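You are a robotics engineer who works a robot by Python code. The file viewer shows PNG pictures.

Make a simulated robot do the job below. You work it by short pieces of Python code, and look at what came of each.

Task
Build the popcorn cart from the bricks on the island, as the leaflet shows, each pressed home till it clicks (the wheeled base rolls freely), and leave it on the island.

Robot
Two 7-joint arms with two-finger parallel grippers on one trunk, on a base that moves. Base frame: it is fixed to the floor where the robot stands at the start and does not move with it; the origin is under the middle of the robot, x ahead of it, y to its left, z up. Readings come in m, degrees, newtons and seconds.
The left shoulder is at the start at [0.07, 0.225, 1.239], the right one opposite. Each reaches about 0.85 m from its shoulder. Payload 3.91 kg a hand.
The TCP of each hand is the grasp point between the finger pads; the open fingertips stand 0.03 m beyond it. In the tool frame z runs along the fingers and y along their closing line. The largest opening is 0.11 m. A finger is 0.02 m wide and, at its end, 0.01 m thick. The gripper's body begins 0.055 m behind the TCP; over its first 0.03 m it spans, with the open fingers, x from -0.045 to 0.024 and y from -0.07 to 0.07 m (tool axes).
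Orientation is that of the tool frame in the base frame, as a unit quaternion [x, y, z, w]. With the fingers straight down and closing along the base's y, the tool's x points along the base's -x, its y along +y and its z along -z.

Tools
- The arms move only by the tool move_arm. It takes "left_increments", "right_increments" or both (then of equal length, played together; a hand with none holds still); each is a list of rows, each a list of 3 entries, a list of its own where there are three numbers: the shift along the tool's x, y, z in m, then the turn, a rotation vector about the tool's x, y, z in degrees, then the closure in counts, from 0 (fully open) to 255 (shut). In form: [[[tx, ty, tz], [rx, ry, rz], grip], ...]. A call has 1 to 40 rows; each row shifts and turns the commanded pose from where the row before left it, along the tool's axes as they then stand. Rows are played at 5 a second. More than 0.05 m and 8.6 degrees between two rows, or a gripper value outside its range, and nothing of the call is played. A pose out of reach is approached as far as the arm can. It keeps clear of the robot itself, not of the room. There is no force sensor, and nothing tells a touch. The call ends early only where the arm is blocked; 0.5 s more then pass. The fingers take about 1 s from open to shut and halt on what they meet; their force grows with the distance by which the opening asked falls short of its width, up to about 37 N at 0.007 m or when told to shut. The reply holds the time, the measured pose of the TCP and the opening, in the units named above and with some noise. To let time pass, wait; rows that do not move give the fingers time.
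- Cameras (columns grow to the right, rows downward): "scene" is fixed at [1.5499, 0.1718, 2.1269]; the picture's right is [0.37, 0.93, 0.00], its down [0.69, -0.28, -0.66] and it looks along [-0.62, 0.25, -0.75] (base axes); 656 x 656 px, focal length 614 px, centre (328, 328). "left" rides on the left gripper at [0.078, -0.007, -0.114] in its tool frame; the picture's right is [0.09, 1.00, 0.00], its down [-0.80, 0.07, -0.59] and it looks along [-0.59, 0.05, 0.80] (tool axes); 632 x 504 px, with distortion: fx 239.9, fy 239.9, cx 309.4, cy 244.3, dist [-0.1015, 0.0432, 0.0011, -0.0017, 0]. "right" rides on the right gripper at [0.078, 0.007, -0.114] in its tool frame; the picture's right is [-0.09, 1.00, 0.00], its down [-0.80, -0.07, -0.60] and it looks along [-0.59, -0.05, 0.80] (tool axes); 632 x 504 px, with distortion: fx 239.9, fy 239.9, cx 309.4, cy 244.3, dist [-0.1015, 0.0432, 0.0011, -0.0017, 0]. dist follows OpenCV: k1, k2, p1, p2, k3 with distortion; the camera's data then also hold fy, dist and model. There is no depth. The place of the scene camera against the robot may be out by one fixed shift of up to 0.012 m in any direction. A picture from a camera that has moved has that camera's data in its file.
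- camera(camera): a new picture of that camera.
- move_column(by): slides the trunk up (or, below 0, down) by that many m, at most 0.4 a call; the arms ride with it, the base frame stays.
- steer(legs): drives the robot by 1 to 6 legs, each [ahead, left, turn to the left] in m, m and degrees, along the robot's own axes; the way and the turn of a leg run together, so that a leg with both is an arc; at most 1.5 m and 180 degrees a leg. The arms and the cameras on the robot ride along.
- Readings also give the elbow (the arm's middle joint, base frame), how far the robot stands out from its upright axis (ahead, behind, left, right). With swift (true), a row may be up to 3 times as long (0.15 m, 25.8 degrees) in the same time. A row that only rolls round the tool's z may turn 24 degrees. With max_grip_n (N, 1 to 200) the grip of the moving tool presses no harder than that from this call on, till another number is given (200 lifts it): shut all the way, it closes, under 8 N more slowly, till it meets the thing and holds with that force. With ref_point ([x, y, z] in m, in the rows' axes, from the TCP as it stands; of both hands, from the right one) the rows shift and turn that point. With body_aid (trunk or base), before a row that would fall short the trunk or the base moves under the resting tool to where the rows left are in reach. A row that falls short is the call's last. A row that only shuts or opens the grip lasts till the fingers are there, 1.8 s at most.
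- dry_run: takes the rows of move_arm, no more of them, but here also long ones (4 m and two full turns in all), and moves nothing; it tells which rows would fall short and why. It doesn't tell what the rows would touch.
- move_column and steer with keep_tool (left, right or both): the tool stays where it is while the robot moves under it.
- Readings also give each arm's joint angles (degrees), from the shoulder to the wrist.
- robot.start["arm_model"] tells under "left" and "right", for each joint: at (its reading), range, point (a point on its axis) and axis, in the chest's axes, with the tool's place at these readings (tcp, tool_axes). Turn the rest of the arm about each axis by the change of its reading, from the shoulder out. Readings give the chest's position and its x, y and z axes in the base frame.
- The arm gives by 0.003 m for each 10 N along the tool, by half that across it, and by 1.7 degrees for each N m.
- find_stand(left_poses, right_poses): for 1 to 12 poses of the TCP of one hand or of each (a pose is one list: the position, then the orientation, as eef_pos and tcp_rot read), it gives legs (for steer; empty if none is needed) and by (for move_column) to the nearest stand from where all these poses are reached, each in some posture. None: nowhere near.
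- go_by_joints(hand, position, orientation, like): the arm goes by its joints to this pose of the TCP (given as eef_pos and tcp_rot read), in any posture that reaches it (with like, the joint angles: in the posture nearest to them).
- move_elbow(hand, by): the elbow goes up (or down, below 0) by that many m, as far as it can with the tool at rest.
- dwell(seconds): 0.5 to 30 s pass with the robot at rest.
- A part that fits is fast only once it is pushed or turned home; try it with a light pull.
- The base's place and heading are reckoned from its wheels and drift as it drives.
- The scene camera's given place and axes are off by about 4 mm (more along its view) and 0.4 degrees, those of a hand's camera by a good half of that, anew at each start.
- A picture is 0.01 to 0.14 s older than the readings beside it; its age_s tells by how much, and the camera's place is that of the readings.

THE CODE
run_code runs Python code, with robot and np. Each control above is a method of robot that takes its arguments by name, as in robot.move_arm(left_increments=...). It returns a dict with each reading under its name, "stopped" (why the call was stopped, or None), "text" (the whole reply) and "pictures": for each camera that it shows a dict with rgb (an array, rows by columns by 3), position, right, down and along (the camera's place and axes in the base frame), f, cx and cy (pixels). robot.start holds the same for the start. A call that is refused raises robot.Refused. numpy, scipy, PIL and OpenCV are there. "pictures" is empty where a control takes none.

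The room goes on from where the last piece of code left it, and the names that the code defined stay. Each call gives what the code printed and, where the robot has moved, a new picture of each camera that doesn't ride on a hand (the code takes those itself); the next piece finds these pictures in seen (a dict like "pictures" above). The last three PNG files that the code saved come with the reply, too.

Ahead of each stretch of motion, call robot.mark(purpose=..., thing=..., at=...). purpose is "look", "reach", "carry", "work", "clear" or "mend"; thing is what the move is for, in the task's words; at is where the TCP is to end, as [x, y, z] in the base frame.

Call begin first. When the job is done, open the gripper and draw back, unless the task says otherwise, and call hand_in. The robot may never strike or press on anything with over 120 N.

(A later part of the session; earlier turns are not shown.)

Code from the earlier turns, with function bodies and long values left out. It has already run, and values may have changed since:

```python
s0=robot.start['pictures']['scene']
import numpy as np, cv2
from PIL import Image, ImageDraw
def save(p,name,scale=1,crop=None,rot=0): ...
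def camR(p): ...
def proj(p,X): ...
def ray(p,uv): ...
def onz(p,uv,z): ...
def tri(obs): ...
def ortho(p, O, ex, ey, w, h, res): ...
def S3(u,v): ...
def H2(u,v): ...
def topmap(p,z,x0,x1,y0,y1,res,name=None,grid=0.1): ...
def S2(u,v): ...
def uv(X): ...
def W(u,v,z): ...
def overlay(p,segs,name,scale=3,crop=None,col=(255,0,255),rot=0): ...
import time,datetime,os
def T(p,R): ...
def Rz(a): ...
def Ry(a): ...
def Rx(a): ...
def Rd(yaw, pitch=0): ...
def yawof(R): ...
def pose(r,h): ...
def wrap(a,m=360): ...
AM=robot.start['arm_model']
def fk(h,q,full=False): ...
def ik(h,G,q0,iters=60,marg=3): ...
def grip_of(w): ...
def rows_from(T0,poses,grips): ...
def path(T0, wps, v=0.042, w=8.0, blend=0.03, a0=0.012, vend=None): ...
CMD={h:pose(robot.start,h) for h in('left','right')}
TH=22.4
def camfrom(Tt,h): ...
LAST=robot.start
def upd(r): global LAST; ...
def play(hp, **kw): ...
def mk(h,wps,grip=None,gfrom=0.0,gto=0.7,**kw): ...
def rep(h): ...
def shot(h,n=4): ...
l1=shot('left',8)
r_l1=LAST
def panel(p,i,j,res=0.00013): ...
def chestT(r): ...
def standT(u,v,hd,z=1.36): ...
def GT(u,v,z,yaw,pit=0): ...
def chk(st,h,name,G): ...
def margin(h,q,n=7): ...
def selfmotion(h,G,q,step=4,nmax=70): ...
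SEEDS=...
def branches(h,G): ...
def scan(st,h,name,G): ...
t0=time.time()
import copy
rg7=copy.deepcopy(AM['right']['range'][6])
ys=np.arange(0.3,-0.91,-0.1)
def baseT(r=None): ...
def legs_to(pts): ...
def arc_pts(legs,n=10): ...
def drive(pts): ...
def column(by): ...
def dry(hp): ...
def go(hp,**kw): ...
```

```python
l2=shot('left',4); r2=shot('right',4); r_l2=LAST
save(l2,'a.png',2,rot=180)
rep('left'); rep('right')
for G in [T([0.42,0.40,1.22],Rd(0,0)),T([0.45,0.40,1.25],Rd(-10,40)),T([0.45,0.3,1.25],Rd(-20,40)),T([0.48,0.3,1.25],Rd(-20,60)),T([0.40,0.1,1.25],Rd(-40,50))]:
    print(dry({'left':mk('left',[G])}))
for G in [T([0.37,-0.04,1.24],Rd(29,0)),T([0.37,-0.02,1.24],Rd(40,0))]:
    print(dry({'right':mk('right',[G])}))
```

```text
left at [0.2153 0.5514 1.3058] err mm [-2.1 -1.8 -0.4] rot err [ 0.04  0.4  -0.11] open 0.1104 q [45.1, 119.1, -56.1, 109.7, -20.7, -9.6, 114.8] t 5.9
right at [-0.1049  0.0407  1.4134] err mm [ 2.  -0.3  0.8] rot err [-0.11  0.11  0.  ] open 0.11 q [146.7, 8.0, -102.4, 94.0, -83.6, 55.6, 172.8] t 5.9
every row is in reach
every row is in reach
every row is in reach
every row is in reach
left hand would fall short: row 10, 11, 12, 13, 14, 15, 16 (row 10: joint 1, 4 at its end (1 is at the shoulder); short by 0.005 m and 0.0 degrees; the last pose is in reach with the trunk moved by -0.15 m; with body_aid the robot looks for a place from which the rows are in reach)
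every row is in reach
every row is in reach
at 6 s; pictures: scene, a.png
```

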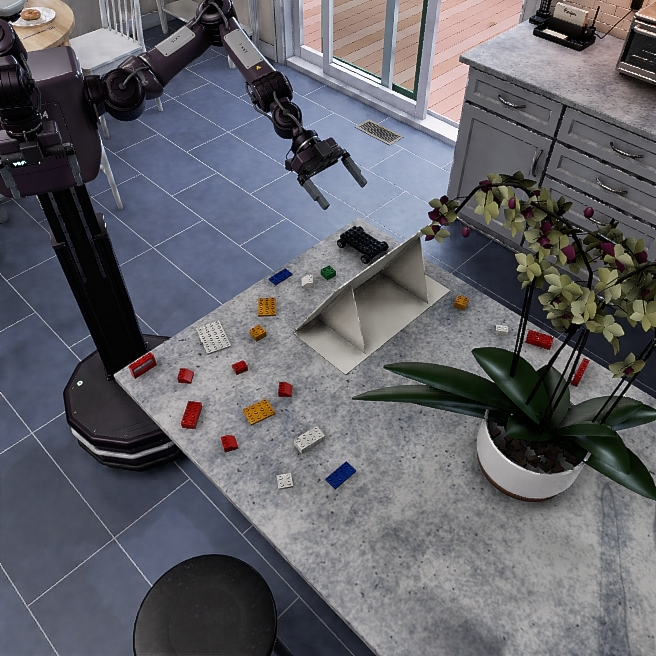

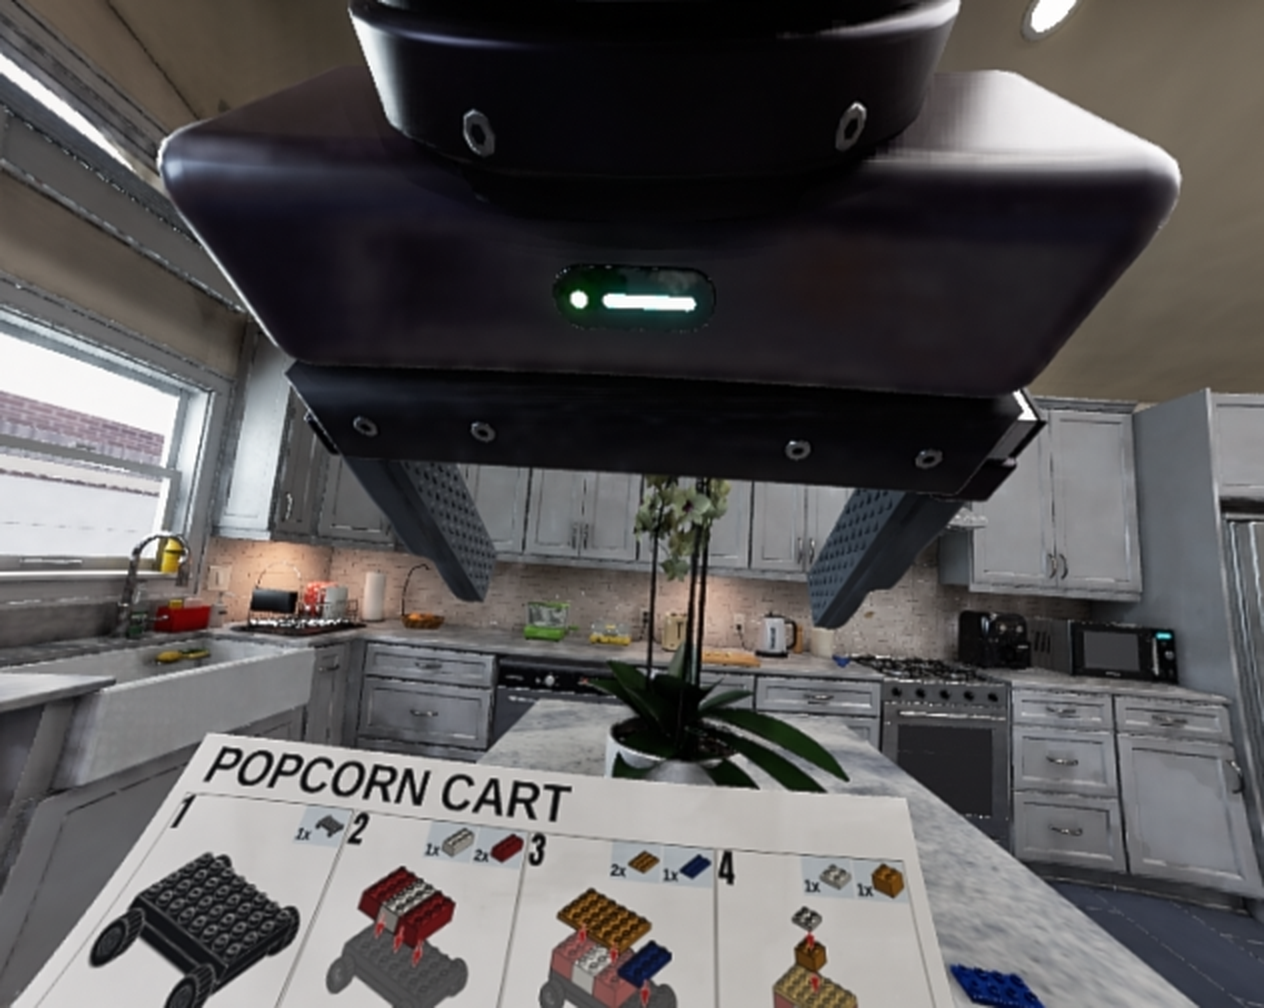

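```python
robot.mark(purpose='reach',thing='red 2x4 brick behind the leaflet',at=W(.672,.859,1.0).tolist())
go({'left':mk('left',[T([0.36,0.45,1.26],Rd(0,0))]),'right':mk('right',[T([0.37,-0.03,1.26],Rd(35,0))])})
pts=[(-0.38,1.05,-30),(0.0,1.33,-70),(0.70,1.24,-90)]
lg=legs_to(pts); print(lg)
ap=np.array([uv(B[:3,3])[0][:2] for B in arc_pts(lg,10)]); 
dist=np.hypot(np.maximum(0,-ap[:,0]),np.maximum(0,ap[:,1]-0.8775)); print(dist.min())
assert dist.min()>0.34
drive(pts); rep('left'); rep('right'); print(LAST['stands out'])
l3=shot('left'); r3=shot('right'); r_3=LAST
save(l3,'a.png',2); save(r3,'b.png',2)
```

```text
left at [0.0373 0.439  1.2597] err mm [-3.1 -3.  -0.3] rot err [-0.11 -0.   -0.11] open 0.1104 q [8.0, 127.9, -10.6, 116.0, -70.7, 33.0, 115.3] t 9.2
right at [-0.1334 -0.0091  1.2613] err mm [-0.1 -2.3  1.3] rot err [-0.07  0.22 -0.09] open 0.11 q [136.4, 19.6, -111.8, 118.9, -63.9, 35.7, 154.3] t 9.2
[[-0.3176924524221607, 0.8342078204758478, -7.600000000000001], [0.030380052685775427, 0.48078174081219605, -40.00000000000001], [0.2112573341443447, 0.6771698206578199, -19.999999999999982]]
0.36250000000000004
robot at [0.7087 1.3107] heading -88.1 t 22.3
left at [1.1687 0.9657 1.2595] err mm [-1.5 -0.6 -0.5] rot err [-0.29  0.19  0.1 ] open 0.1104 q [7.9, 127.9, -10.6, 115.9, -70.7, 33.0, 115.3] t 22.3
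right at [0.6903 0.9394 1.2614] err mm [-0.4 -0.5  1.4] rot err [ 0.28  0.16 -0.04] open 0.11 q [136.4, 19.6, -111.8, 118.9, -63.9, 35.7, 154.3] t 22.3
[0.421, 0.265, 0.543, 0.372]
at 22 s; pictures: scene, a.png, b.png
```

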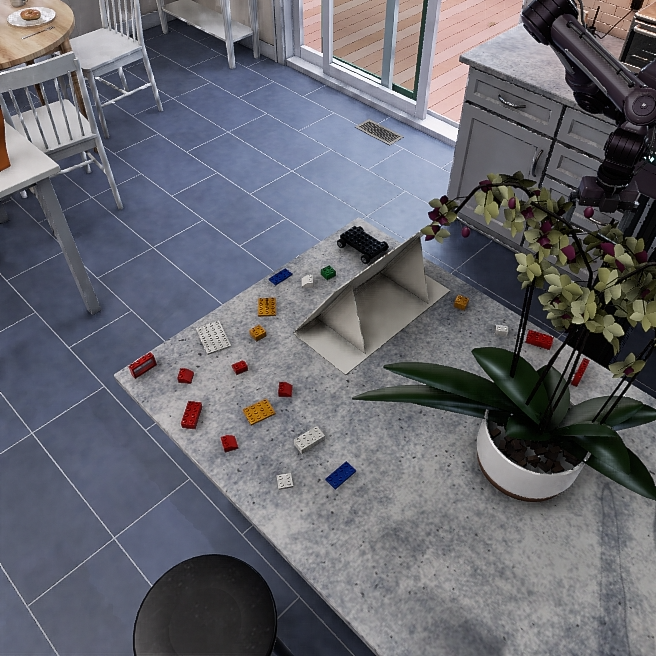

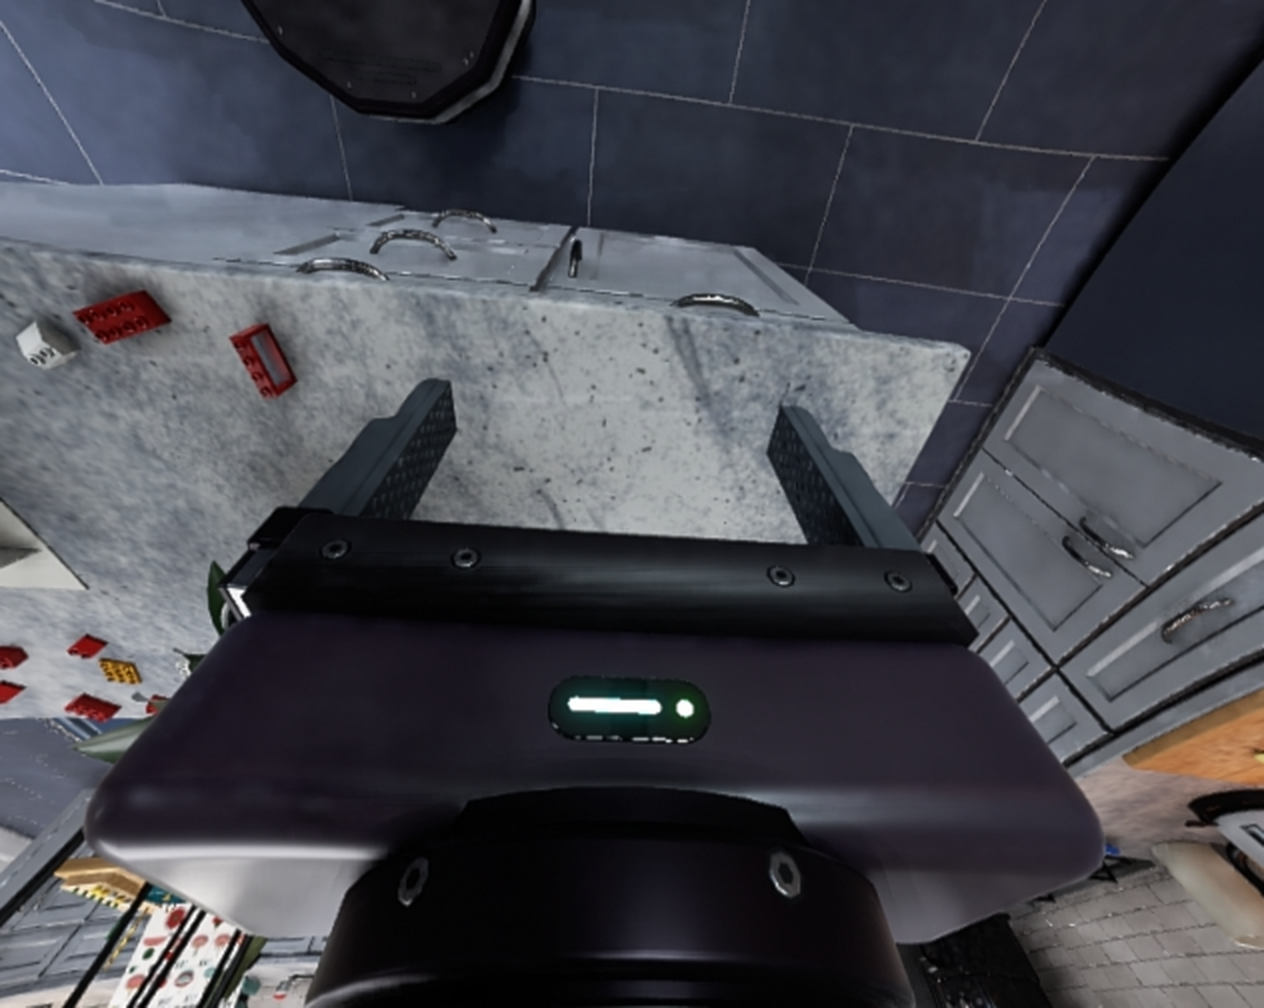

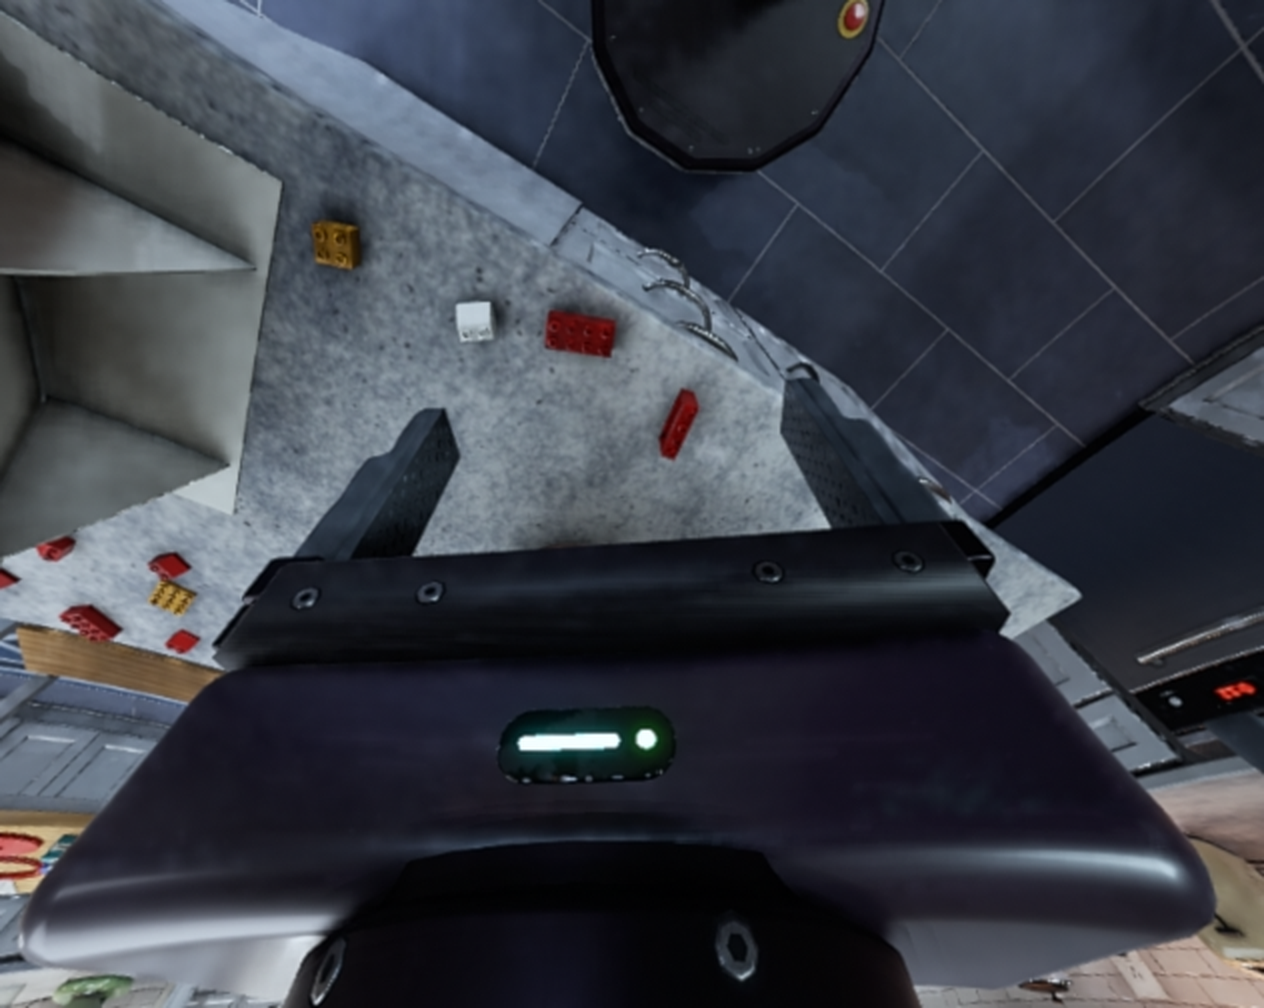

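```python
def S5(u,v): return (420+u/5-.5,270+v/5-.5)
for n,sc,rr,ll,z in[('orange',S5(207,155),H2(335,245),None,.924),('wslope',S5(408,295),H2(476,323),H2(44,344),.922),('red',S5(597,343),H2(580,333),H2(120,315),.922),('win',S5(803,510),H2(679,424),H2(263,360),.93),('stand',S3(1049,270),H2(283,182),None,.911),('stand2',S3(740,522),H2(236,514),H2(89,588),.911)]:
    print(n,'scene',uv(onz(s0,[sc],z))[0],'right',uv(onz(r3,[rr],z))[0],'left',uv(onz(l3,[ll],z))[0] if ll else '')
save(r3,'a.png',6,(140,90,380,250)); save(l3,'b.png',7,(0,130,170,215))
```

```text
orange scene [0.4548 0.8057 0.924 ] right [0.4711 0.8223 0.924 ] left 
wslope scene [0.5902 0.8007 0.922 ] right [0.6054 0.8208 0.922 ] left [0.6093 0.8193 0.922 ]
red scene [0.6779 0.8429 0.922 ] right [0.6943 0.8633 0.922 ] left [0.6951 0.8597 0.922 ]
win scene [0.8108 0.8146 0.93  ] right [0.8285 0.8363 0.93  ] left [0.8258 0.8325 0.93  ]
stand scene [0.3992 0.8282 0.911 ] right [0.4161 0.8442 0.911 ] left 
stand2 scene [0.4041 0.4114 0.911 ] right [0.4244 0.4241 0.911 ] left [0.4272 0.42   0.911 ]
at 22 s; pictures: a.png, b.png
```

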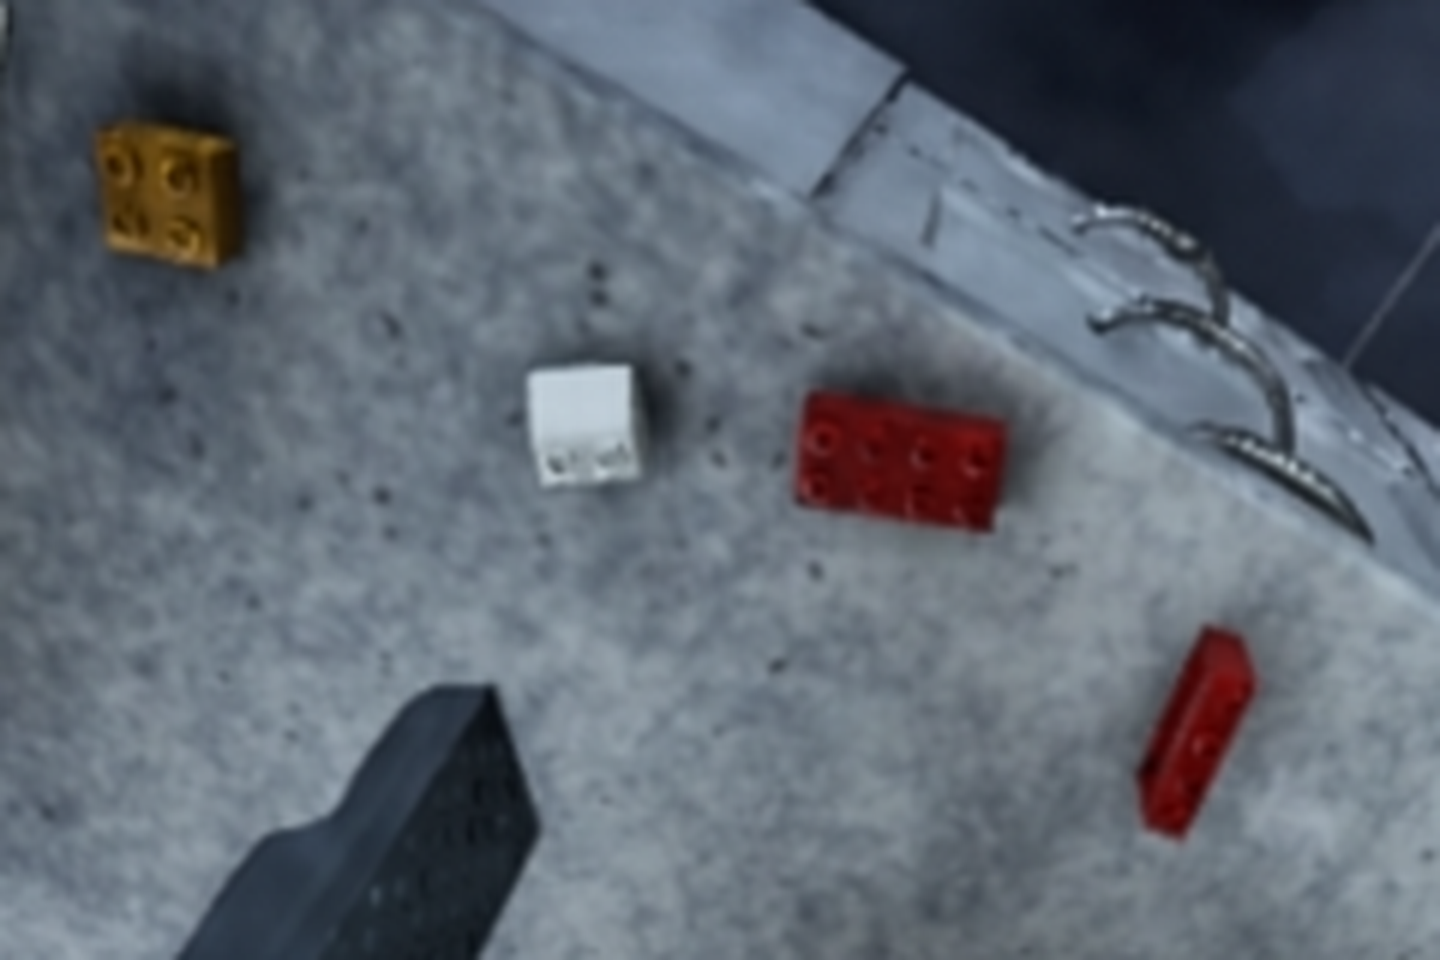

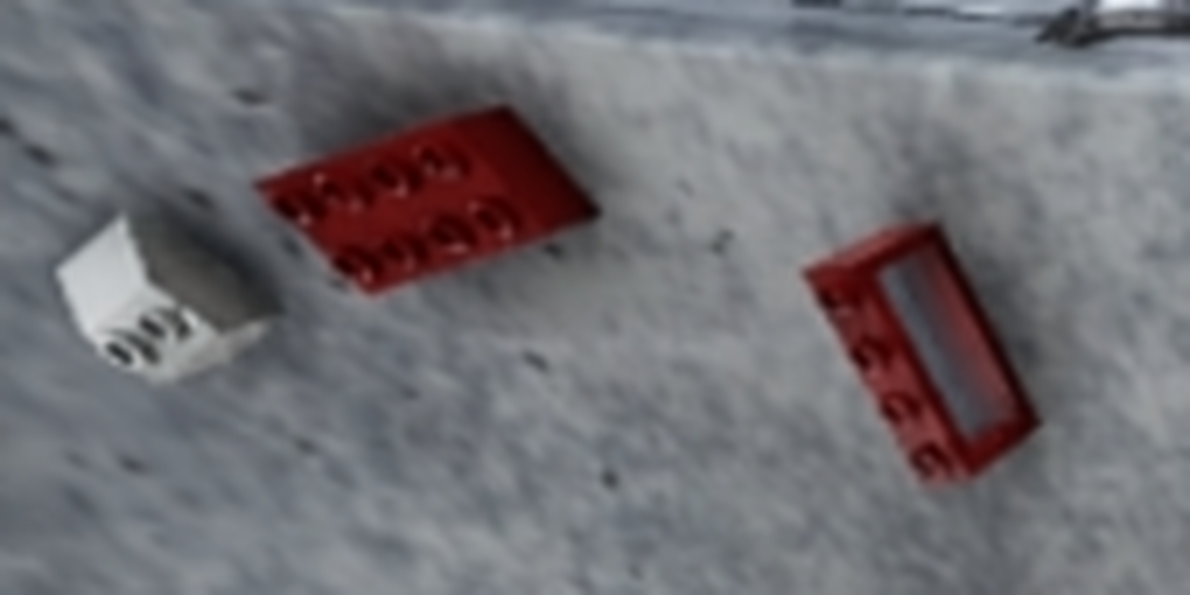

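```python
def R6(u,v): return (140+u/6-.5,90+v/6-.5)
a=uv(onz(r3,[R6(797,500),R6(990,530)],0.929)); b=uv(onz(r3,[R6(812,390),R6(1005,422)],0.912))
print(a,b,np.linalg.norm(a[1]-a[0]),np.linalg.norm(b[1]-b[0]))
ya=np.degrees(np.arctan2(*((a[1]-a[0])+(b[1]-b[0]))[[1,0]])); c=(a.mean(0)+b.mean(0))/2; print(ya,c)
G=GT(c[0],c[1],0.995,ya-90)
robot.mark(purpose='reach',thing='red 2x4 brick',at=W(c[0],c[1],0.948).tolist())
go({'right':mk('right',[GT(c[0],c[1]+0.01,1.10,ya-90),G],grip=grip_of(0.088))})
r4=shot('right',6); r_4=LAST
def tcs(p,r): 
    M=np.linalg.inv(pose(r,p['hand']))@T(p['position'],camR(p).T); return M[:3,3]*1e3
for p,r in((l1,r_l1),(l2,r_l2),(l3,r_3),(r2,r_l2),(r3,r_3),(r4,r_4)): print(p['hand'],tcs(p,r))
save(r4,'a.png',5,(180,90,440,270))
import shutil; print(shutil.which('gcc'),shutil.which('cc'))
try:
    import numba; print('numba')
except Exception as e: print(e)
```

```text
[[0.6722 0.8369 0.929 ]
 [0.7295 0.8605 0.929 ]] [[0.6607 0.8651 0.912 ]
 [0.718  0.8883 0.912 ]] 0.06198508792018765 0.061831978128235654
22.222932669521324 [0.6951 0.8627 0.9205]
right at [0.6921 0.8631 0.9951] err mm [-2.9 -0.8  0.1] rot err [0.26 0.02 0.2 ] open 0.0883 q [95.8, 11.1, -123.3, 92.6, -57.5, 4.5, 150.6] t 25.0
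left [  77.3086   -7.648  -112.8721]
left [  76.8465   -8.7328 -113.6323]
left [  75.5902   -4.8832 -114.723 ]
right [  77.1277    7.6723 -113.7615]
right [  79.0051    7.411  -112.4925]
right [  76.3552    8.0188 -114.4193]
None None
No module named 'numba'
at 25 s; pictures: scene, a.png
```

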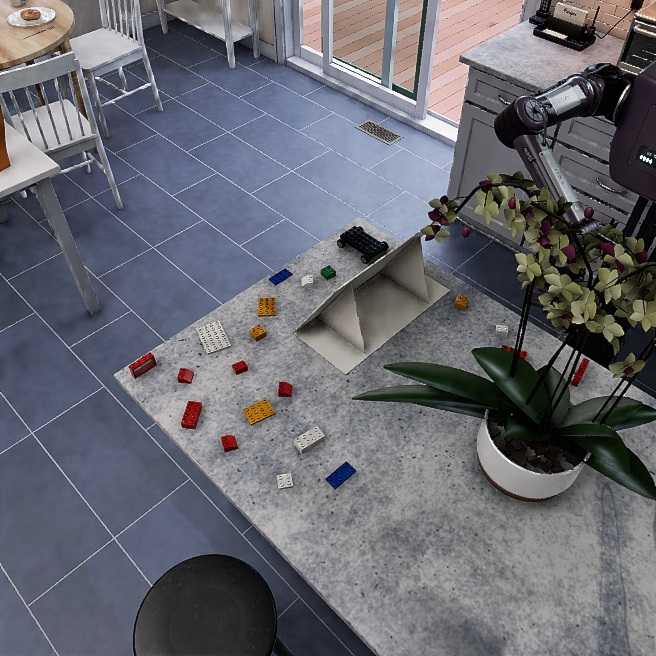

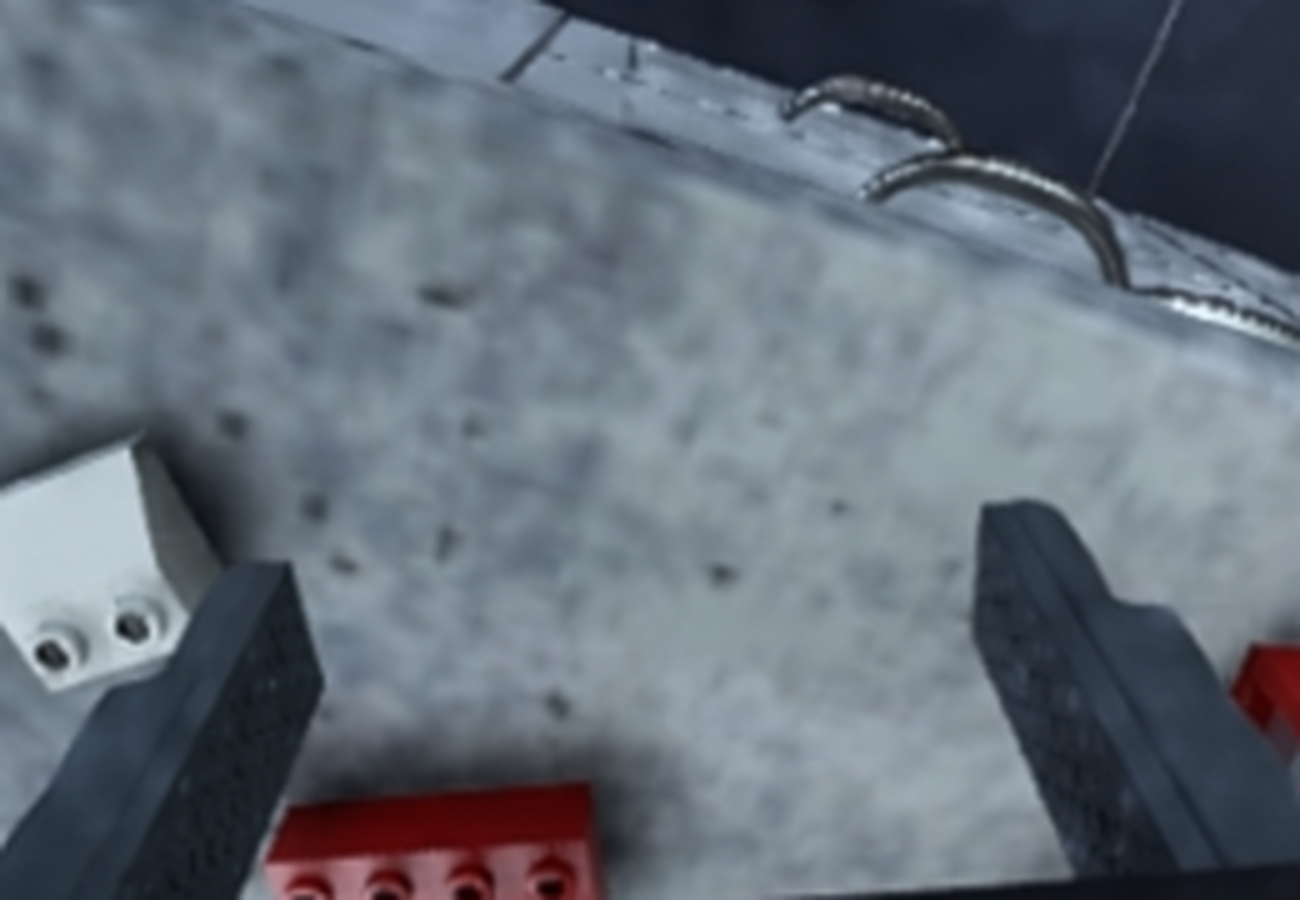

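```python
s4=seen['scene']
def R5(u,v): return (180+u/5-.5,90+v/5-.5)
print('red bottom edge',uv(onz(r4,[R5(290,805),R5(588,783)],0.91)))
print('slope lip',uv(onz(r4,[R5(143,432)],0.91)), 'before',uv(onz(r3,[R6(633,365)],0.91)))
print('specks',uv(onz(r4,[R5(25,292),R5(720,573),R5(557,706)],0.91)),'before',uv(onz(r3,[R6(598,271),R6(684,368),R6(720,459)],0.91)))
print(uv(r4['position']),r4['age_s'])
print(LAST['text'])
a=Image.fromarray(s0['rgb']).crop((440,270,620,410)).resize((720,560),Image.LANCZOS); b=Image.fromarray(s4['rgb']).crop((440,270,620,410)).resize((720,560),Image.LANCZOS)
Image.fromarray(np.hstack([a,b])).save('a.png'); save(r4,'b.png',2)
```

```text
red bottom edge [[0.6442 0.7663 0.91  ]
 [0.703  0.7907 0.91  ]]
slope lip [[0.6083 0.841  0.91  ]] before [[0.6086 0.8422 0.91  ]]
specks [[0.5875 0.8599 0.91  ]
 [0.7131 0.8445 0.91  ]
 [0.6919 0.8072 0.91  ]] before [[0.5878 0.8629 0.91  ]
 [0.6229 0.8497 0.91  ]
 [0.6454 0.829  0.91  ]]
[[0.6702 0.9362 1.1098]] 0.029
clock: 25.0
left_eef_pos: [1.2022, 1.3642, 1.2605]
left_tcp_rot: [0.542, 0.841, -0.002, 0.001]
left_opening: 0.1104
left_joint angles: [8.4, 128.5, -10.3, 115.7, -71.2, 33.8, 115.0]
left_elbow: [1.0915, 1.6412, 1.5783]
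right_eef_pos: [0.8007, 1.0886, 0.9951]
right_tcp_rot: [0.384, 0.923, 0.002, -0.001]
right_opening: 0.0883
right_joint angles: [95.8, 11.1, -123.3, 92.6, -57.5, 4.5, 150.6]
right_elbow: [0.5545, 1.0627, 1.4141]
right joints allow a turn about the tool's z of: [30.0, -340.0]
trunk travel left (down, up): [-0.894, 0.046]
robot x, y, heading: [0.6456, 1.5088, -65.7]
stands out: [0.493, 0.265, 0.54, 0.335]
chest position: [0.6509, 1.5037, 1.3939]
chest axes: [[0.4121, -0.9111, -0.0035], [0.9111, 0.4121, -0.0017], [0.003, -0.0025, 1.0]]
at 25 s; pictures: a.png, b.png
```

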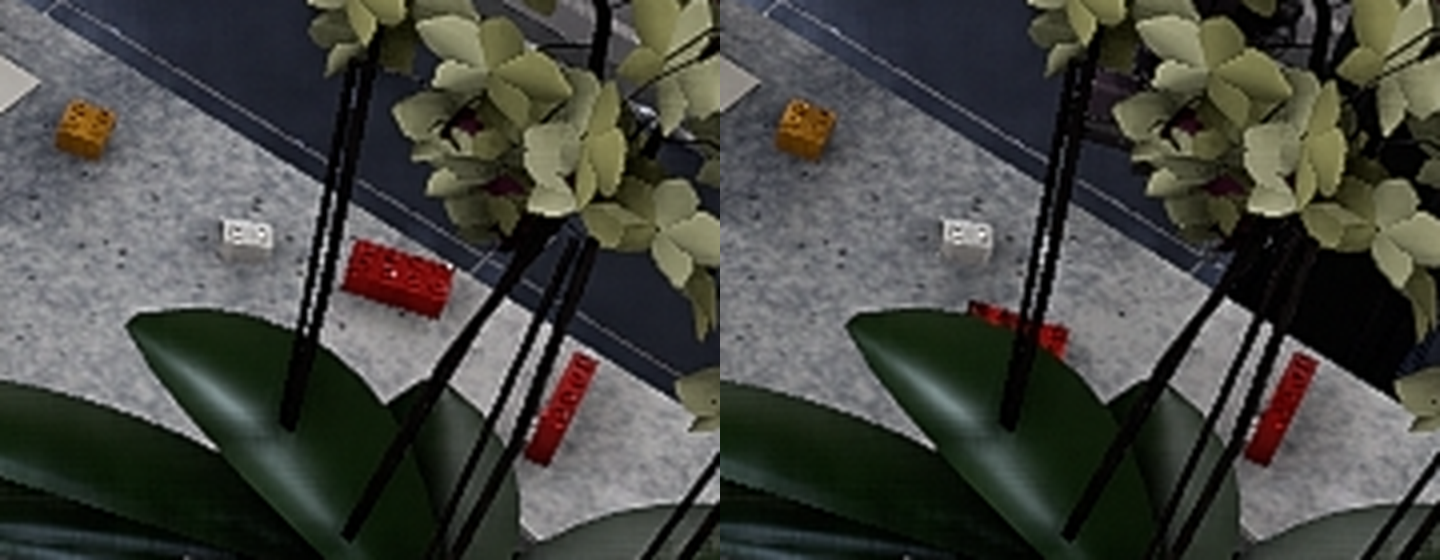

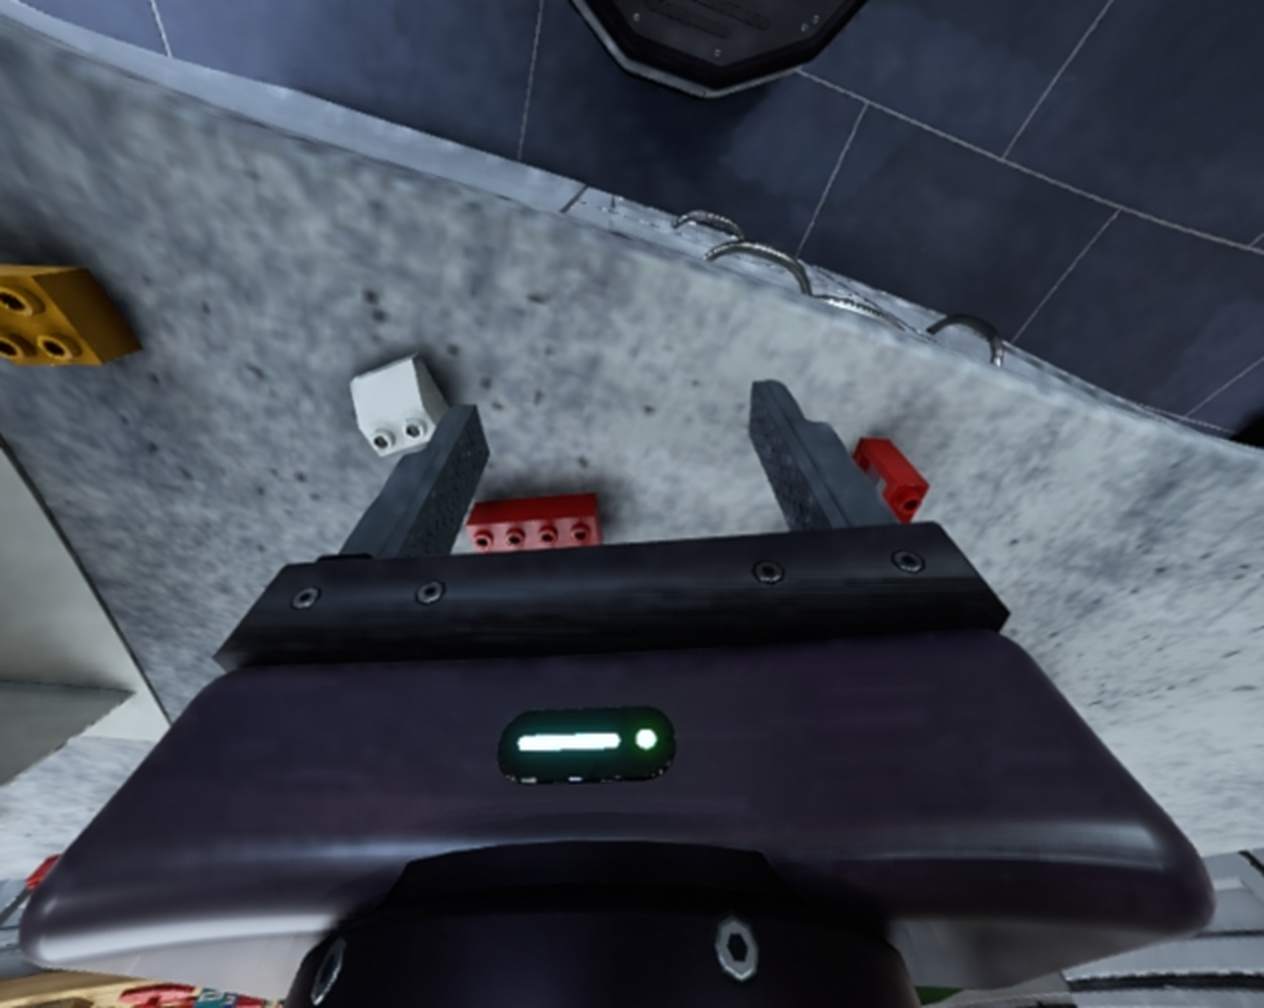

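```python
def rayz(p,px,zs): return np.array([uv(onz(p,[px],z))[0] for z in zs])
for n,px in dict(tipA=S2(945,702),edgeA=S2(1040,712),tipB=S2(1112,735),tipC=S2(770,730),tipD=S2(706,797),E=S2(1240,797)).items():
    X=np.array([onz(s0,[px],z)[0] for z in(0.95,1.0,1.05,1.1,1.15,1.2)]); q=proj(l2,X)
    print(n,[(round(a[0],2),round(a[1],2),round(a[2],2),int(1264-2*b[0]),int(1008-2*b[1])) for a,b in zip(uv(X).tolist(),q.tolist())])
save(l2,'a.png',7,(190,90,360,200),180)
```

```text
tipA [(0.59, 0.66, 0.95, 526, 901), (0.61, 0.62, 1.0, 571, 846), (0.63, 0.58, 1.05, 612, 796), (0.65, 0.54, 1.1, 651, 749), (0.67, 0.5, 1.15, 688, 704), (0.69, 0.47, 1.2, 722, 662)]
edgeA [(0.68, 0.73, 0.95, 491, 845), (0.7, 0.69, 1.0, 531, 803), (0.71, 0.65, 1.05, 570, 763), (0.73, 0.61, 1.1, 607, 724), (0.74, 0.56, 1.15, 642, 686), (0.76, 0.52, 1.2, 676, 650)]
tipB [(0.77, 0.77, 0.95, 490, 811), (0.78, 0.72, 1.0, 525, 776), (0.79, 0.68, 1.05, 560, 741), (0.8, 0.63, 1.1, 594, 708), (0.81, 0.59, 1.15, 627, 675), (0.82, 0.55, 1.2, 658, 643)]
tipC [(0.47, 0.48, 0.95, 722, 1040), (0.49, 0.44, 1.0, 760, 947), (0.52, 0.41, 1.05, 794, 869), (0.54, 0.38, 1.1, 824, 802), (0.57, 0.35, 1.15, 851, 741), (0.59, 0.32, 1.2, 875, 686)]
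tipD [(0.48, 0.35, 0.95, 886, 1047), (0.51, 0.32, 1.0, 903, 950), (0.53, 0.3, 1.05, 920, 871), (0.55, 0.27, 1.1, 936, 803), (0.58, 0.24, 1.15, 950, 743), (0.6, 0.22, 1.2, 962, 689)]
E [(0.92, 0.79, 0.95, 507, 768), (0.92, 0.75, 1.0, 535, 741), (0.93, 0.7, 1.05, 564, 714), (0.93, 0.66, 1.1, 592, 687), (0.94, 0.61, 1.15, 620, 660), (0.94, 0.57, 1.2, 648, 633)]
at 25 s; pictures: a.png
```

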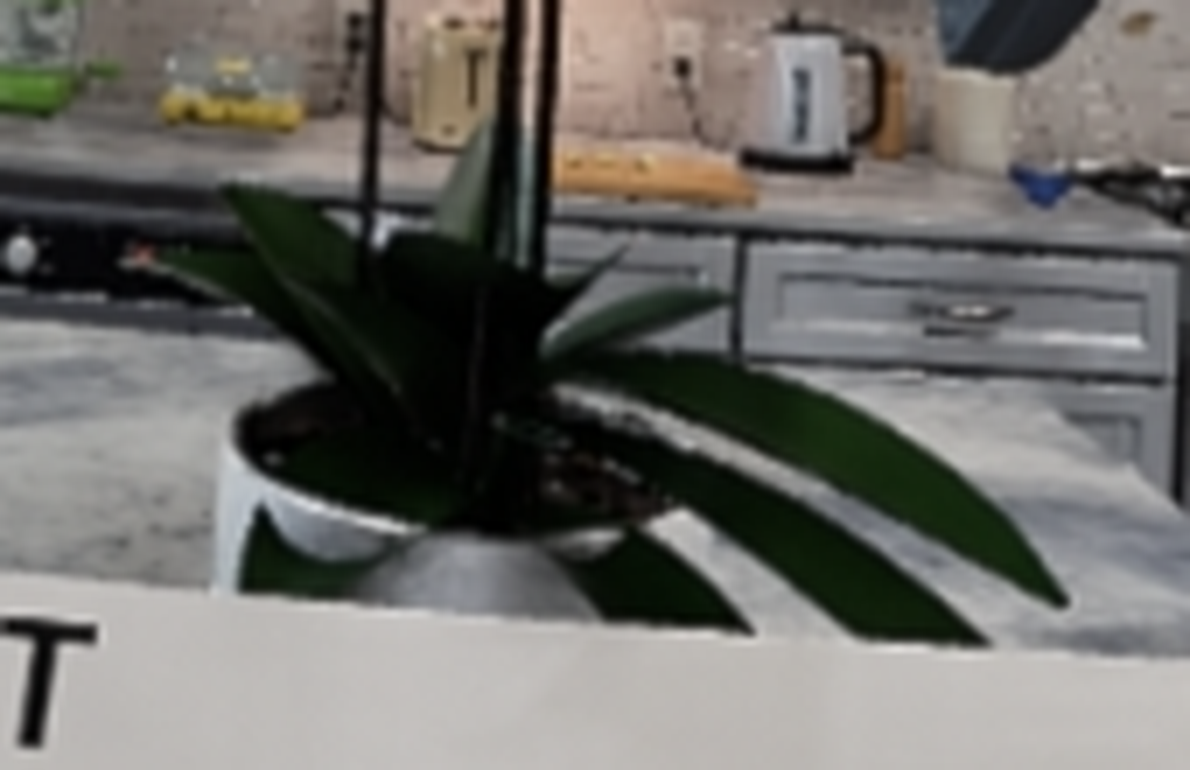

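```python
G=GT(0.6797+0.002,0.7637,0.985,22.5-90)
robot.mark(purpose='reach',thing='red 2x4 brick',at=W(0.68,0.764,0.948).tolist())
go({'right':mk('right',[G])})
r5=shot('right',6); r_5=LAST
def show(r,p): print(r['clock'],r['right_eef_pos'],r['right_tcp_rot'],r['chest position'],p['position'],p['along'],tcs(dict(p,hand='right'),r),r['right_joint angles'])
show(LAST,r5)
for i in range(2):
    r=upd(robot.dwell(seconds=0.5)); p=shot('right',2); show(r,p)
r5=shot('right',6); r_5=LAST
save(r5,'a.png',6,(210,130,410,270))
```

```text
right at [0.6773 0.7666 0.9851] err mm [-5.2  1.   0.1] rot err [ 0.47 -0.07  0.07] open 0.0883 q [91.5, 6.1, -124.3, 67.6, -58.3, 14.0, 134.4] t 26.6
26.6 [0.8238, 0.9938, 0.9851] [0.383, 0.924, 0.004, -0.001] [0.6512, 1.5033, 1.3943] [0.7748 1.0531 1.0997] [ 0.3816 -0.4506 -0.807 ] [  77.1448    8.003  -114.1721] [91.5, 6.1, -124.3, 67.6, -58.3, 14.0, 134.4]
27.1 [0.8237, 0.9938, 0.985] [0.385, 0.923, 0.002, -0.002] [0.6512, 1.5033, 1.3943] [0.7747 1.0533 1.0996] [ 0.3814 -0.452  -0.8064] [  77.3553    7.2906 -114.1815] [91.5, 6.2, -124.3, 67.7, -58.3, 13.9, 134.5]
27.6 [0.8237, 0.9938, 0.9852] [0.385, 0.923, 0.002, -0.001] [0.6512, 1.5033, 1.3943] [0.775  1.0509 1.0988] [ 0.3807 -0.4515 -0.807 ] [  75.2245    5.9006 -113.3292] [91.5, 6.2, -124.3, 67.7, -58.2, 13.9, 134.5]
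at 28 s; pictures: scene, a.png
```

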